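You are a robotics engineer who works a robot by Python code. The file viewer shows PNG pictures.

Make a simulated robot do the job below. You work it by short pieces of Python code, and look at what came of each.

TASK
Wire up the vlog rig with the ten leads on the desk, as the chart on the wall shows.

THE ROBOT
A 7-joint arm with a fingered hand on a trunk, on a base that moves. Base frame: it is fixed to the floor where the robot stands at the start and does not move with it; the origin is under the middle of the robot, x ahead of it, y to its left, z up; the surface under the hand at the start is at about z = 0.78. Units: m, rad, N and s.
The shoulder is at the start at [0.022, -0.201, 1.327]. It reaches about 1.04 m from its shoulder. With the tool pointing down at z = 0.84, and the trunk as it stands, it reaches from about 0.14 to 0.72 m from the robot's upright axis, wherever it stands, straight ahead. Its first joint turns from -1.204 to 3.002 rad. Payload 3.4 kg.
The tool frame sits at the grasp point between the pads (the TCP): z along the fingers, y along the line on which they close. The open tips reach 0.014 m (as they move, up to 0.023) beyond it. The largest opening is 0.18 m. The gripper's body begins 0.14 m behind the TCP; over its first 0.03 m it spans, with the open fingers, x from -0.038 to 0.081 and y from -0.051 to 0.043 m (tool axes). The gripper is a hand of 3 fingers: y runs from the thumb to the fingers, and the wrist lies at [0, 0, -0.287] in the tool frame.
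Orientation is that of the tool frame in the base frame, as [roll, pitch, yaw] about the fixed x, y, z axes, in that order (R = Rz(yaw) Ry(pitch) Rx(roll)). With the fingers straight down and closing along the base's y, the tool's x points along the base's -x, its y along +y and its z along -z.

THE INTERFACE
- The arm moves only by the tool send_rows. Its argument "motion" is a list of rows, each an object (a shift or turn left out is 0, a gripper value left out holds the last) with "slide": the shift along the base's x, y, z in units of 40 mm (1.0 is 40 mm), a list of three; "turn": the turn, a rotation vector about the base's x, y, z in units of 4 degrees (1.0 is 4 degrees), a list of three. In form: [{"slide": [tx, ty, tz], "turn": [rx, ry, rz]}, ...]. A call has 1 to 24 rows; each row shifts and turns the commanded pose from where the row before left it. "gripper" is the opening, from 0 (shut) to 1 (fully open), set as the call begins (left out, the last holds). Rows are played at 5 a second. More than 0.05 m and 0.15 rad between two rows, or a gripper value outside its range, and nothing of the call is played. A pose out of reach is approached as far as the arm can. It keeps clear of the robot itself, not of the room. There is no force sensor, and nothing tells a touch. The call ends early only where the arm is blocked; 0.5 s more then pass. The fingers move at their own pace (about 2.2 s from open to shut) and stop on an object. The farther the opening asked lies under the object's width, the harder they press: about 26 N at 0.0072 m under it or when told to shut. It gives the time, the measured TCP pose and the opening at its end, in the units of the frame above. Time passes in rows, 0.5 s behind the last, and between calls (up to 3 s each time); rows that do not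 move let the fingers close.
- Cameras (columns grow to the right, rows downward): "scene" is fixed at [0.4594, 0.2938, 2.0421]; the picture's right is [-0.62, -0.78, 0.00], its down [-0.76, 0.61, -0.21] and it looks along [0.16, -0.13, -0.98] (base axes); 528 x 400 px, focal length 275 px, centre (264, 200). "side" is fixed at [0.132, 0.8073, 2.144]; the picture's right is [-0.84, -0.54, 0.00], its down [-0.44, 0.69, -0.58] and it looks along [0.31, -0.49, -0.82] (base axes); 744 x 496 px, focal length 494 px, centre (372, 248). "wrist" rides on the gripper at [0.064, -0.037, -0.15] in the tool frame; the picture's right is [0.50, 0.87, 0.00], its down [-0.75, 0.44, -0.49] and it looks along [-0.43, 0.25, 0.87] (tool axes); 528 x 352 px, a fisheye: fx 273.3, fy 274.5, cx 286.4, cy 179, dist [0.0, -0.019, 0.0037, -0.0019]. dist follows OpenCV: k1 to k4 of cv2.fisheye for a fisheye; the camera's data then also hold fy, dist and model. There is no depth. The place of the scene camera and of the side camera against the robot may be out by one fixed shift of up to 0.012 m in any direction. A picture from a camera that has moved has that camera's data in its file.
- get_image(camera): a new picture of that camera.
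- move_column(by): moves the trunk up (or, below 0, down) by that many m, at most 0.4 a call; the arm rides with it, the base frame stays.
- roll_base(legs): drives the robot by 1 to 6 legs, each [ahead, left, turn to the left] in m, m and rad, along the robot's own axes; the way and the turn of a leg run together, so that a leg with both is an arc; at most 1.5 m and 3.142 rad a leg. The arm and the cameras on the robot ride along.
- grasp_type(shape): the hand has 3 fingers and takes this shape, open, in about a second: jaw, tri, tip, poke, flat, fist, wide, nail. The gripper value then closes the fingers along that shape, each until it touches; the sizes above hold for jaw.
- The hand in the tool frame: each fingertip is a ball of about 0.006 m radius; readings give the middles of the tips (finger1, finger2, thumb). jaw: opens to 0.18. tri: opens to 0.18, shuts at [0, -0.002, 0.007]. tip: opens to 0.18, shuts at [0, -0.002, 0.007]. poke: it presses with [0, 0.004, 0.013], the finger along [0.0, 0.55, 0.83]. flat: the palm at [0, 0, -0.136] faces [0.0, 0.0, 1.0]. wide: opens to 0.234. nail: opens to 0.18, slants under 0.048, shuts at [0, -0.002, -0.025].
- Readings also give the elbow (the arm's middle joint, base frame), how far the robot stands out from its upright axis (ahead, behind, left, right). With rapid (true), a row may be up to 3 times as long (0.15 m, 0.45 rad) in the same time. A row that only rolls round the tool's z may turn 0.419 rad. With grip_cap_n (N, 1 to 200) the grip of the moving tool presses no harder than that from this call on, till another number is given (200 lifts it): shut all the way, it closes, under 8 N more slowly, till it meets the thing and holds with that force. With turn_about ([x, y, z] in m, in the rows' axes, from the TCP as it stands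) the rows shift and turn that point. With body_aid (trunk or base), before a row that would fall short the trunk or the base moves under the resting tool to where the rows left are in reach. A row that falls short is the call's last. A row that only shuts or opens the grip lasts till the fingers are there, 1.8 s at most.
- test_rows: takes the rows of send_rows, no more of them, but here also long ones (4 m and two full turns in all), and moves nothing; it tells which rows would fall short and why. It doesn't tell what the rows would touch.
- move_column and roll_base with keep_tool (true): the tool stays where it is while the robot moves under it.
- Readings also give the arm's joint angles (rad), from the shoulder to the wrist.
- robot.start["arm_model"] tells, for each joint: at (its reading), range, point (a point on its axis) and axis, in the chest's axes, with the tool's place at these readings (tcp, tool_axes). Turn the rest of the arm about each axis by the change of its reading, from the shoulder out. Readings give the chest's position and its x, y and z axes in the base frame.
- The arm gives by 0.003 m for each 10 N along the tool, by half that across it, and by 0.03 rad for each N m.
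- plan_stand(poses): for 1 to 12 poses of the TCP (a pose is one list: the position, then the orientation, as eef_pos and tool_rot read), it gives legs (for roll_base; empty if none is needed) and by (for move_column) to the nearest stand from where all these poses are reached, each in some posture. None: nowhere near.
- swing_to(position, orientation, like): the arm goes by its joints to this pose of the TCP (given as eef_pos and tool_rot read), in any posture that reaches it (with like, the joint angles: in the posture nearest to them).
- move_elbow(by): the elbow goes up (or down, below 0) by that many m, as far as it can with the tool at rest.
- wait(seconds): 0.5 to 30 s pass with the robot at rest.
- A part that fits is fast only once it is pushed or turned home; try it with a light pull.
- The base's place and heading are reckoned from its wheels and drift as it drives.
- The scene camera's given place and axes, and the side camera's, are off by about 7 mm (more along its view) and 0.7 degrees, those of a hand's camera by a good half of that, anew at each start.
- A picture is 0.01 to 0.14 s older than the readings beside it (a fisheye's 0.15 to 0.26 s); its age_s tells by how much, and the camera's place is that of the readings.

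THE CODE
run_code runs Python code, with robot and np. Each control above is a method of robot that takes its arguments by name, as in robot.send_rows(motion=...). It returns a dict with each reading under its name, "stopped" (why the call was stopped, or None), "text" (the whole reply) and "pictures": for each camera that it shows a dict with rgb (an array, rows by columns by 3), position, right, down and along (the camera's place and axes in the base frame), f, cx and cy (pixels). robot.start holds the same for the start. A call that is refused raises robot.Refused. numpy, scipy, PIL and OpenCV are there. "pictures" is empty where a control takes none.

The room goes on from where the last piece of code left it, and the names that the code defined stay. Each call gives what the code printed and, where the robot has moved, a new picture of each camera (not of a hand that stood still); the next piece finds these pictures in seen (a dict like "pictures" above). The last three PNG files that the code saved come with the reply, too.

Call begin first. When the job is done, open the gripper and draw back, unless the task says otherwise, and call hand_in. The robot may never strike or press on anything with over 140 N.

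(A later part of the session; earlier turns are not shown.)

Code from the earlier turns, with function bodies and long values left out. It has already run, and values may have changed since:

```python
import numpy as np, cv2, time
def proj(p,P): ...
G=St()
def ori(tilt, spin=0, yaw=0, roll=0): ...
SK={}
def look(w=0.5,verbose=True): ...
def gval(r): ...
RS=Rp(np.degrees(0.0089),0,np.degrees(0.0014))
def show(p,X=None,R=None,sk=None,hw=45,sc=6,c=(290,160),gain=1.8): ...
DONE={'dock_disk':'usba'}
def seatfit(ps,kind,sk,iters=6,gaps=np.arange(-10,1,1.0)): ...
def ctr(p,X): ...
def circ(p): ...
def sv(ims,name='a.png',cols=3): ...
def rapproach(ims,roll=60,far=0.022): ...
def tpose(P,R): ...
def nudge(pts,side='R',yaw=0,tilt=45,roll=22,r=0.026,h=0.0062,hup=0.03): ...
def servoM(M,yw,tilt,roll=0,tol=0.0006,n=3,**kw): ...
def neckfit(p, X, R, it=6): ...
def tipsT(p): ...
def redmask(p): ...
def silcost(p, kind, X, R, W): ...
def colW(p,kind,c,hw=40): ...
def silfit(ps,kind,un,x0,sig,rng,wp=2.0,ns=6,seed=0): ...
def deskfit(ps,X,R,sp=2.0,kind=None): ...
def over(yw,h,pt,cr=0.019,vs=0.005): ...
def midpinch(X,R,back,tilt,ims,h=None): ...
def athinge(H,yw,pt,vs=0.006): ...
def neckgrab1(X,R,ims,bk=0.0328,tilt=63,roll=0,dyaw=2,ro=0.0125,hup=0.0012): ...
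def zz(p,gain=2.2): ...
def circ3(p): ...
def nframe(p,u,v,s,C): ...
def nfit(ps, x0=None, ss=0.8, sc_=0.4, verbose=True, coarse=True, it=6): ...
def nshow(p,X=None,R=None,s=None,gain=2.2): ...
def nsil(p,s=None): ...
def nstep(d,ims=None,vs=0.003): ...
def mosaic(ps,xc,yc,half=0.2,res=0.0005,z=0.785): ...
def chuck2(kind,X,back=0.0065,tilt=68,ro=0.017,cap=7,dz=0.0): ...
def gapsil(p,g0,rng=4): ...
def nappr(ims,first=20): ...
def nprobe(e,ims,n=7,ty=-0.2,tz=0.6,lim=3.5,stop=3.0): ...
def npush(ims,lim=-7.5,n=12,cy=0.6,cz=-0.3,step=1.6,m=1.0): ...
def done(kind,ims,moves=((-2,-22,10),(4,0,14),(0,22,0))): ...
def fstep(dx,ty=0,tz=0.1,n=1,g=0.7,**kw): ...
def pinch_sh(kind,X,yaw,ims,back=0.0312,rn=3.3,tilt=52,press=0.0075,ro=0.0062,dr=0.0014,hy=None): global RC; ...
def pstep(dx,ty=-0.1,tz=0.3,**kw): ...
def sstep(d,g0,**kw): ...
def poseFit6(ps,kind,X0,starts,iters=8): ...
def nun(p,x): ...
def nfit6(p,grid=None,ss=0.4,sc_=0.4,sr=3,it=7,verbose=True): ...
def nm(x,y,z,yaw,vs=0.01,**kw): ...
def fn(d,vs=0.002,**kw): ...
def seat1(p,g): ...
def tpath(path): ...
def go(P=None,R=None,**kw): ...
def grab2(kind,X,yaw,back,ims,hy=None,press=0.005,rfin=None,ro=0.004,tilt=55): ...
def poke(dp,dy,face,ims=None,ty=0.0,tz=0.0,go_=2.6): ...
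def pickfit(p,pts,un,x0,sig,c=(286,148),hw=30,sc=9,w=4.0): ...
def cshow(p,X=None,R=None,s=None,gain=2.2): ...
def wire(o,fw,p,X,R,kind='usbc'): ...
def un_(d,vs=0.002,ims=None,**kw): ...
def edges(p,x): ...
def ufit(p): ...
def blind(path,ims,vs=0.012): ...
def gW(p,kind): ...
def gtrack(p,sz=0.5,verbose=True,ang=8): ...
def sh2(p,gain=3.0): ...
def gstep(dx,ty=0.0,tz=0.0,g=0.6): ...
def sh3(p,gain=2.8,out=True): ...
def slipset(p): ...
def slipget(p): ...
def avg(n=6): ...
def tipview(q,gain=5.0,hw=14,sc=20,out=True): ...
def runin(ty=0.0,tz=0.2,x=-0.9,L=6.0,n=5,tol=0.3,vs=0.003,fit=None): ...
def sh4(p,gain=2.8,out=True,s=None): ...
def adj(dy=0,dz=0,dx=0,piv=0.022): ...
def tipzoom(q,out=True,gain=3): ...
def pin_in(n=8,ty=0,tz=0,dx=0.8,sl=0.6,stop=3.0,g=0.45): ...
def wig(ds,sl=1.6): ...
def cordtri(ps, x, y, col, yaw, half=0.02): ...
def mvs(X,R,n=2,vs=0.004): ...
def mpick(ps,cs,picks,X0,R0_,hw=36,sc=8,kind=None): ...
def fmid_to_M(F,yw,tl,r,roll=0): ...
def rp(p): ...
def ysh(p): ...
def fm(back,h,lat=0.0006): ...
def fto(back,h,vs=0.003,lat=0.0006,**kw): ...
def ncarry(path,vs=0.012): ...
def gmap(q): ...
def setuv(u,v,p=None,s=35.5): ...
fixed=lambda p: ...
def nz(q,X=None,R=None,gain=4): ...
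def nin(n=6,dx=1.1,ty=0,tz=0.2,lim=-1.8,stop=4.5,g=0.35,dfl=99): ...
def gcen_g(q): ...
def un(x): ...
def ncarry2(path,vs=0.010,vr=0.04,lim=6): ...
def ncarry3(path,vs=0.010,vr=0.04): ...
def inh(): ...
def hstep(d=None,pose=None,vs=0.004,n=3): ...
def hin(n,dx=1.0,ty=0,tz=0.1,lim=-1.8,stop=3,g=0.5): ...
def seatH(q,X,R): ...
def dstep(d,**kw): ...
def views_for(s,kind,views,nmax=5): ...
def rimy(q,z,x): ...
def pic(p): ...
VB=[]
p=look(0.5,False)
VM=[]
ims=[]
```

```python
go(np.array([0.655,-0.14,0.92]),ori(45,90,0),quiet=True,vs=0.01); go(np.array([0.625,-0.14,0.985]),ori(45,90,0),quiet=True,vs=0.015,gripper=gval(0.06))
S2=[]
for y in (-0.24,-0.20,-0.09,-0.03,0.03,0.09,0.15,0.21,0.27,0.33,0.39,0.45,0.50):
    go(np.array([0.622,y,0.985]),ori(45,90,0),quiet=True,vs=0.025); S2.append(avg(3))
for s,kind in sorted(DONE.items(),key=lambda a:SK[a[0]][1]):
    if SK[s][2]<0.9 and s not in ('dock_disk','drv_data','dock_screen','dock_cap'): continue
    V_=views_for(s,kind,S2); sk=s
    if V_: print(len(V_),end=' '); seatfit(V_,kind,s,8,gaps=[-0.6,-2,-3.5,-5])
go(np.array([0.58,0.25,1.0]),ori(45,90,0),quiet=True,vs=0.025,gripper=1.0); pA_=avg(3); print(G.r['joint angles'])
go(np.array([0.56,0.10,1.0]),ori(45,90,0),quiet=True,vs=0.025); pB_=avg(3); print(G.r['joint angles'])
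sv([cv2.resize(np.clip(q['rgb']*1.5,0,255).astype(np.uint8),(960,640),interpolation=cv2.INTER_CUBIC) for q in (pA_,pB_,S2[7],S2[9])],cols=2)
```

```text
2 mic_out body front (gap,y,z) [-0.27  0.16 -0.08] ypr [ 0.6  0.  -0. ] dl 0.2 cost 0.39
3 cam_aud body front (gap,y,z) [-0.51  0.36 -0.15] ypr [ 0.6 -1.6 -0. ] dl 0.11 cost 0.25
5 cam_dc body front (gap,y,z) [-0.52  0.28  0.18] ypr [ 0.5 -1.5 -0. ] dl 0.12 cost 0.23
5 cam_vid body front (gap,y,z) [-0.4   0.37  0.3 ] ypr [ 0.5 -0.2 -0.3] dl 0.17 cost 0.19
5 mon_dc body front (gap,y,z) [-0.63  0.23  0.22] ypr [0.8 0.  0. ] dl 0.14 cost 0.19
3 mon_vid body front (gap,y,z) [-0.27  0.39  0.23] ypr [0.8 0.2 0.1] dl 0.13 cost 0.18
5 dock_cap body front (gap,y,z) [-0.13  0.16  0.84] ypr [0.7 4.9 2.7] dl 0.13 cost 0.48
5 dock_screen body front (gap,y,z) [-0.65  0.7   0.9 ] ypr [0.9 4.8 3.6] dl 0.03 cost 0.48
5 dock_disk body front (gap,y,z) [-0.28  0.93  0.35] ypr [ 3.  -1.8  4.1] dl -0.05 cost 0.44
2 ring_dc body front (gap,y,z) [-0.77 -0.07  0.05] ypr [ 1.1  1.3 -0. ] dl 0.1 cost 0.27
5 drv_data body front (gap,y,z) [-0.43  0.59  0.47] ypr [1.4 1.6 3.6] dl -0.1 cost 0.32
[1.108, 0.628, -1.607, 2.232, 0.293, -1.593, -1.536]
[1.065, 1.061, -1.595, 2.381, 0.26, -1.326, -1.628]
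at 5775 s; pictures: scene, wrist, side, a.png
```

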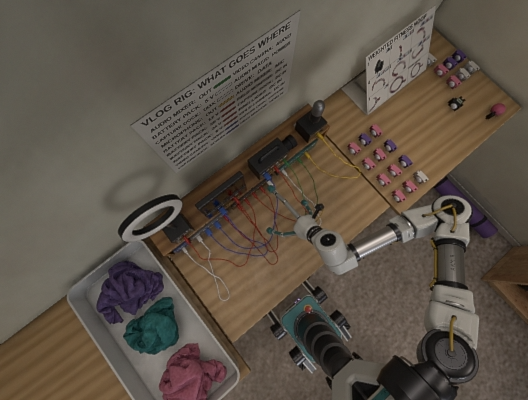

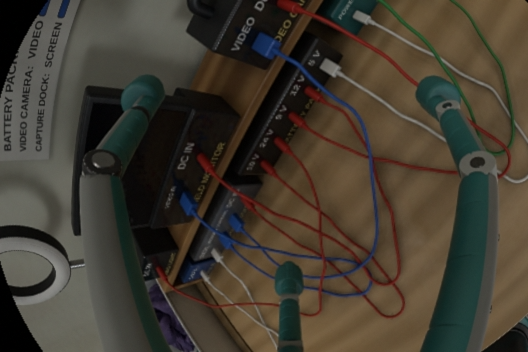

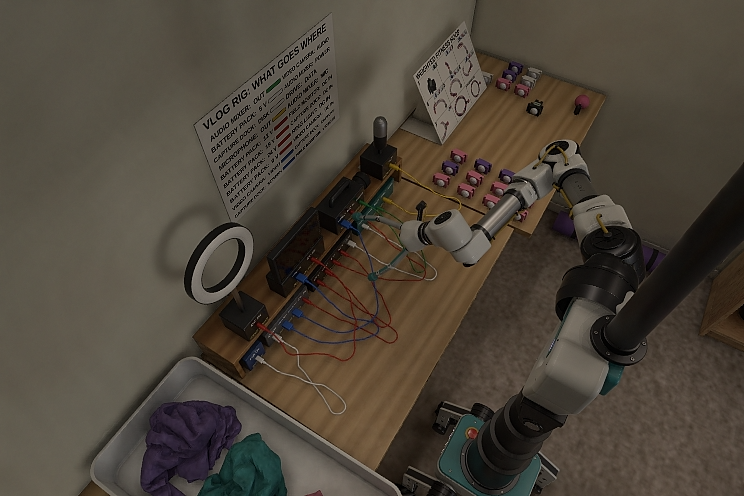

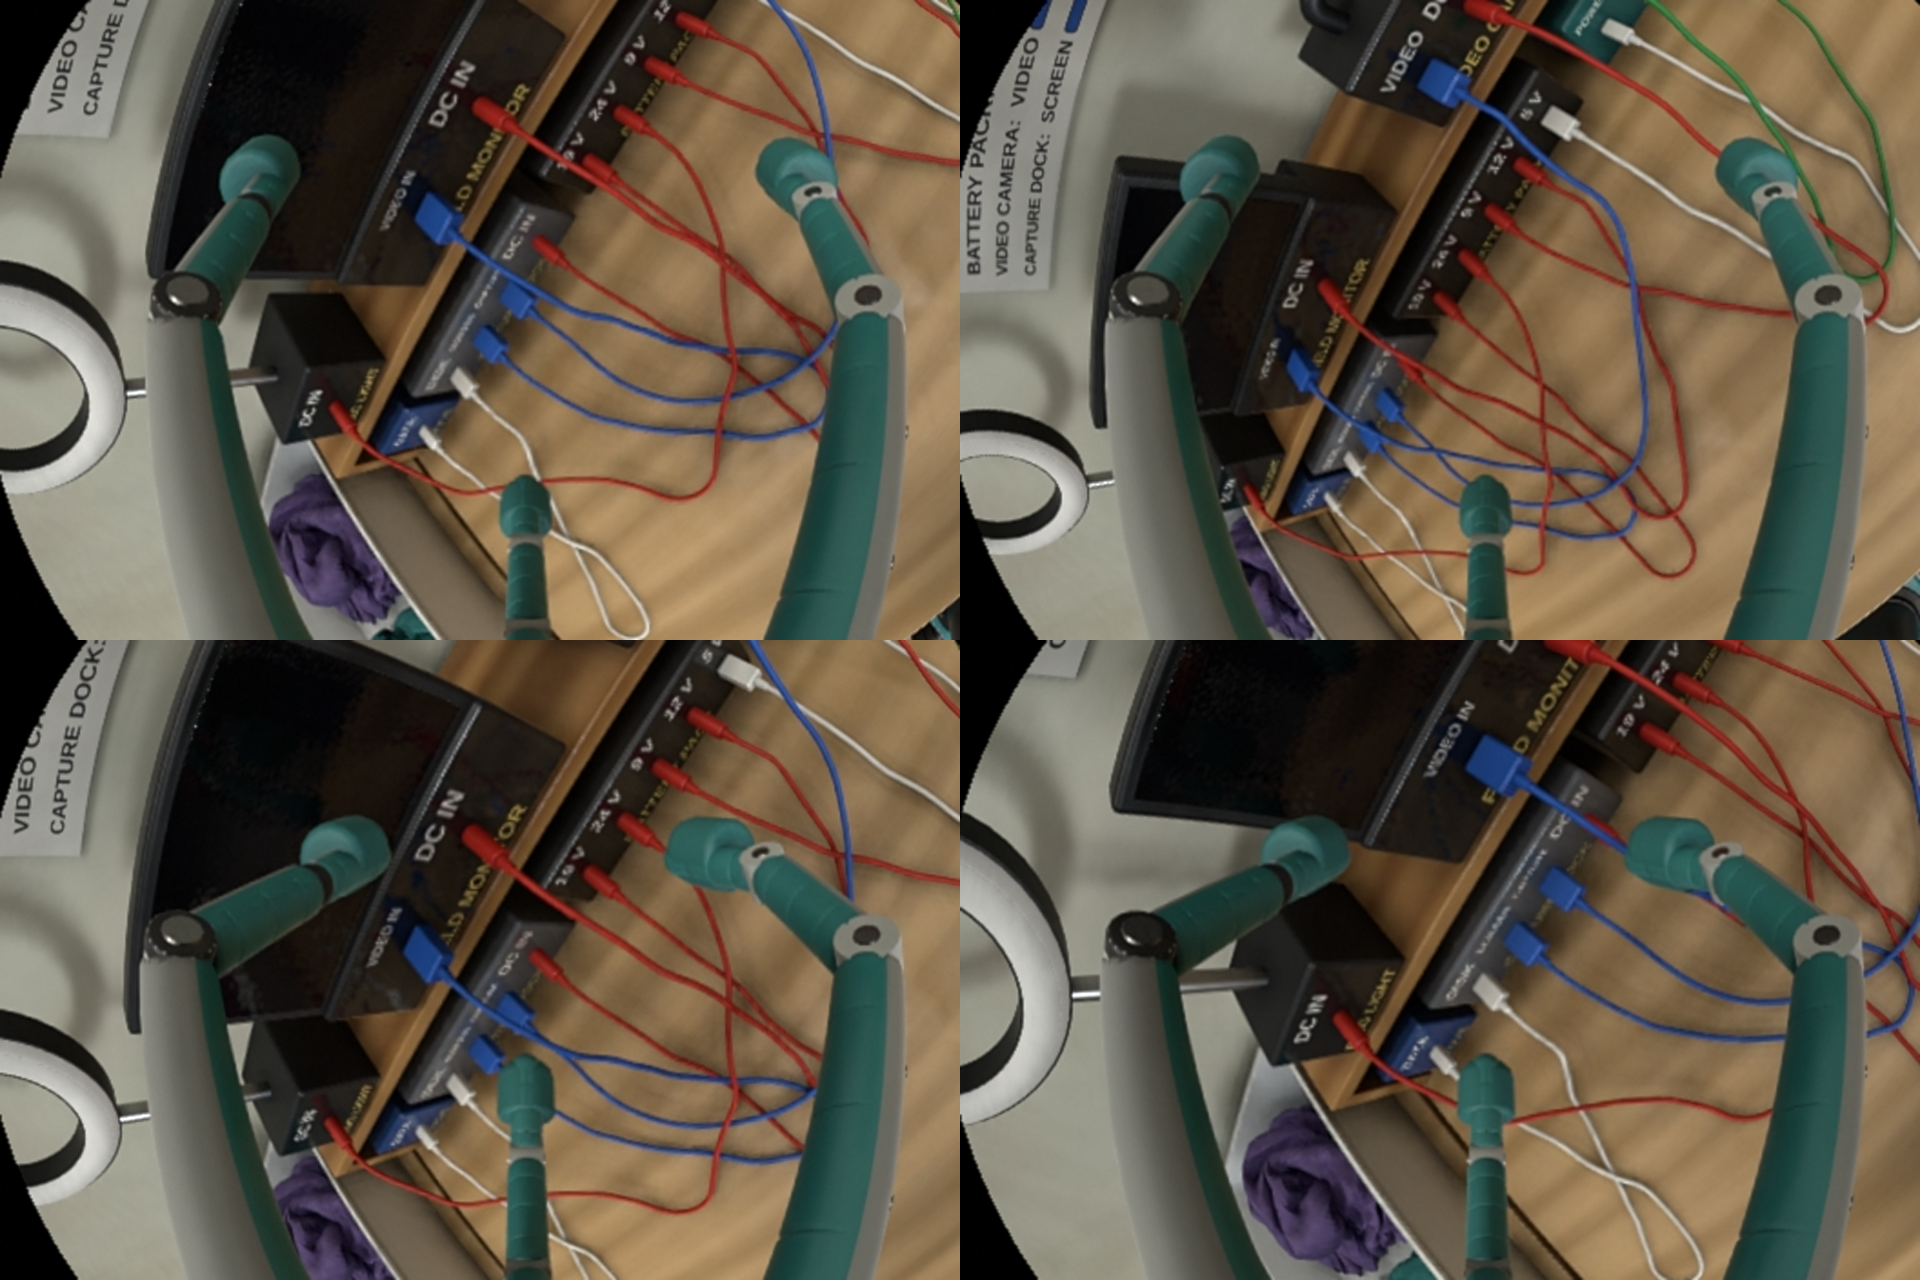

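```python
go(np.array([0.57,0.02,1.08]),ori(70,90,0),quiet=True,vs=0.02); print(G.r['joint angles'])
P=np.array([0.58,0.02,1.14]); Rc=ori(100,90,0); print(tpose(P,Rc))
go(P,Rc,quiet=True,vs=0.02); q=avg(4); print(G.r['joint angles'],G.r['elbow'])
def wall(q,xw,y0=0.42,y1=-0.32,z0=1.46,z1=1.02,res=0.0004):
    ys=np.arange(y0,y1,-res); zs=np.arange(z0,z1,-res); Y,Z=np.meshgrid(ys,zs); u=proj(q,np.c_[np.full(Y.size,xw),Y.ravel(),Z.ravel()]).astype(np.float32).reshape(*Y.shape,2)
    return np.clip(cv2.remap(q['rgb'].astype(np.float32),u[...,0],u[...,1],cv2.INTER_CUBIC)*1.6,0,255).astype(np.uint8)
sv([wall(q,0.85)])
```

```text
[0.897, 1.337, -1.574, 2.358, -0.393, -1.052, -1.377]
every row is in reach
[0.812, 1.251, -1.6, 2.112, -1.094, -1.203, -0.951] [0.13, -0.2577, 1.2222]
at 5778 s; pictures: scene, wrist, side, a.png
```

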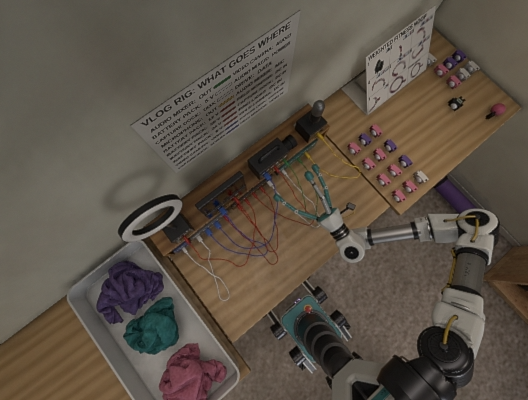

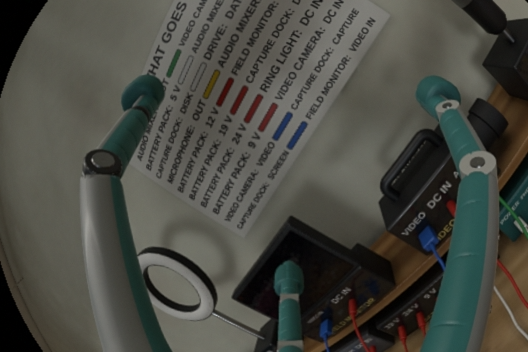

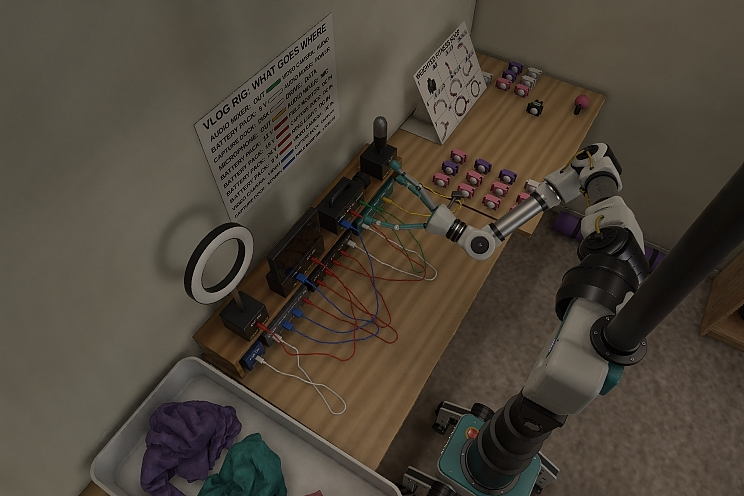

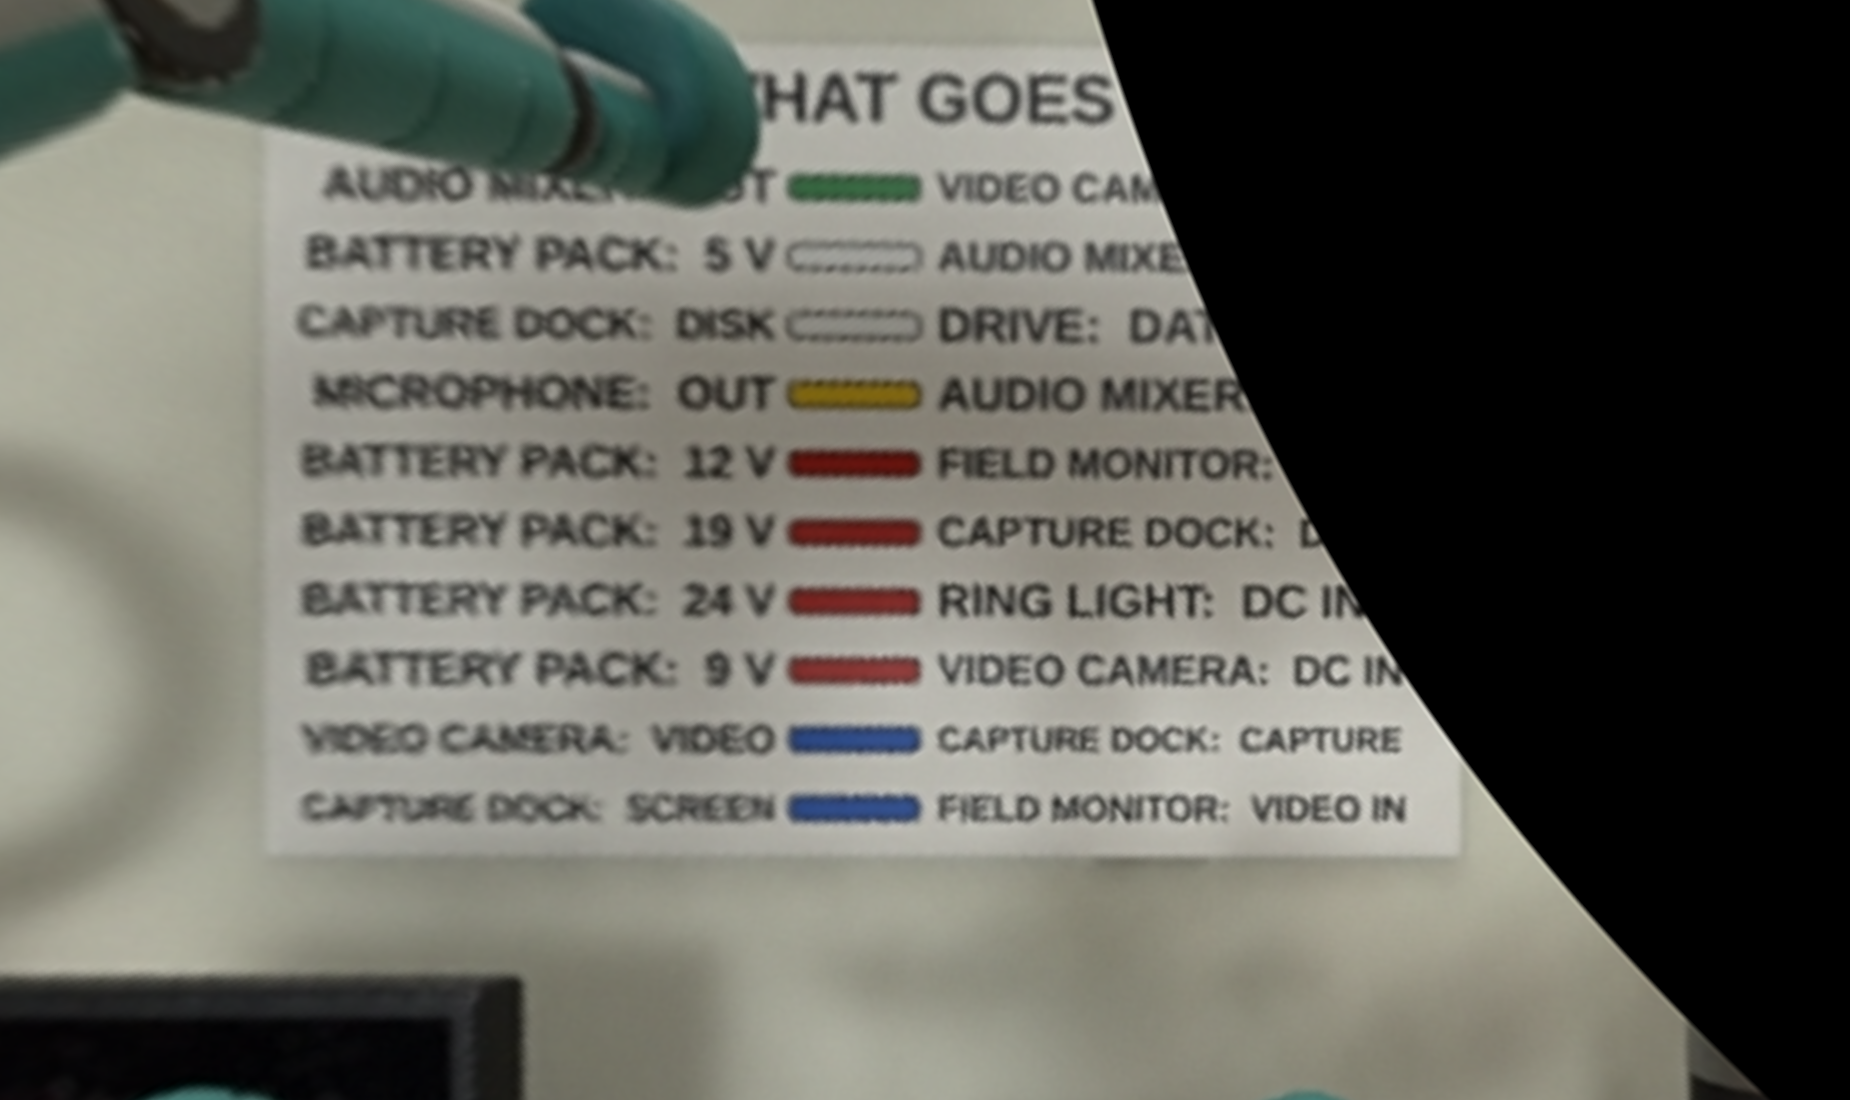

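```python
try:
    r = go(np.array([0.52,-0.02,1.14]), ori(90,90,0), quiet=True, vs=0.02)
except Exception as e:
    print("go:", repr(e))
r = robot.wait(seconds=1.0)
print(r["text"][:900])
```

```text
t: 5780.7
eef_pos: [0.5214, -0.0203, 1.1401]
tool_rot: [-1.569, 0.0, -1.571]
width: 0.18
shape: jaw
fingertips: [[0.0841, 0.0482, 0.0078], [-0.0841, 0.0496, 0.0075], [0.0001, -0.0954, 0.0077]]
joint angles: [0.773, 1.518, -1.609, 2.33, -1.002, -1.098, -0.955]
elbow: [0.056, -0.2898, 1.2908]
trunk travel left (down, up): [-0.433, 0.109]
robot x, y, heading: [0.0005, 0.2993, 0.003]
stands out: [0.539, 0.272, 0.257, 0.663]
chest position: [0.0027, 0.289, 1.3258]
chest axes: [[1.0, -0.0018, -0.0083], [0.0019, 1.0, 0.0056], [0.0083, -0.0056, 0.9999]]
at 5781 s; pictures: scene, wrist, side
```

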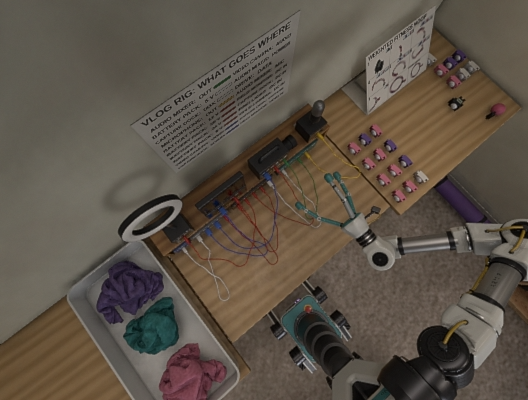

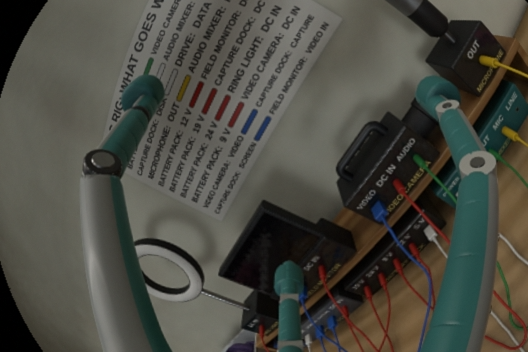

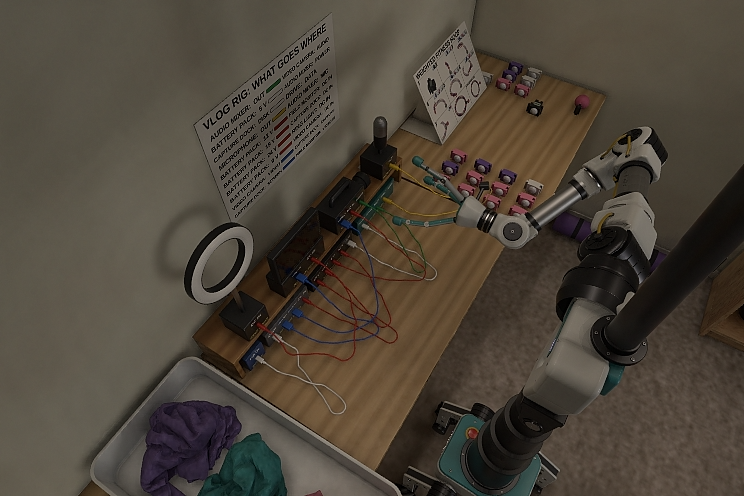

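Request:
hand_in()

```text
Handed in.
```

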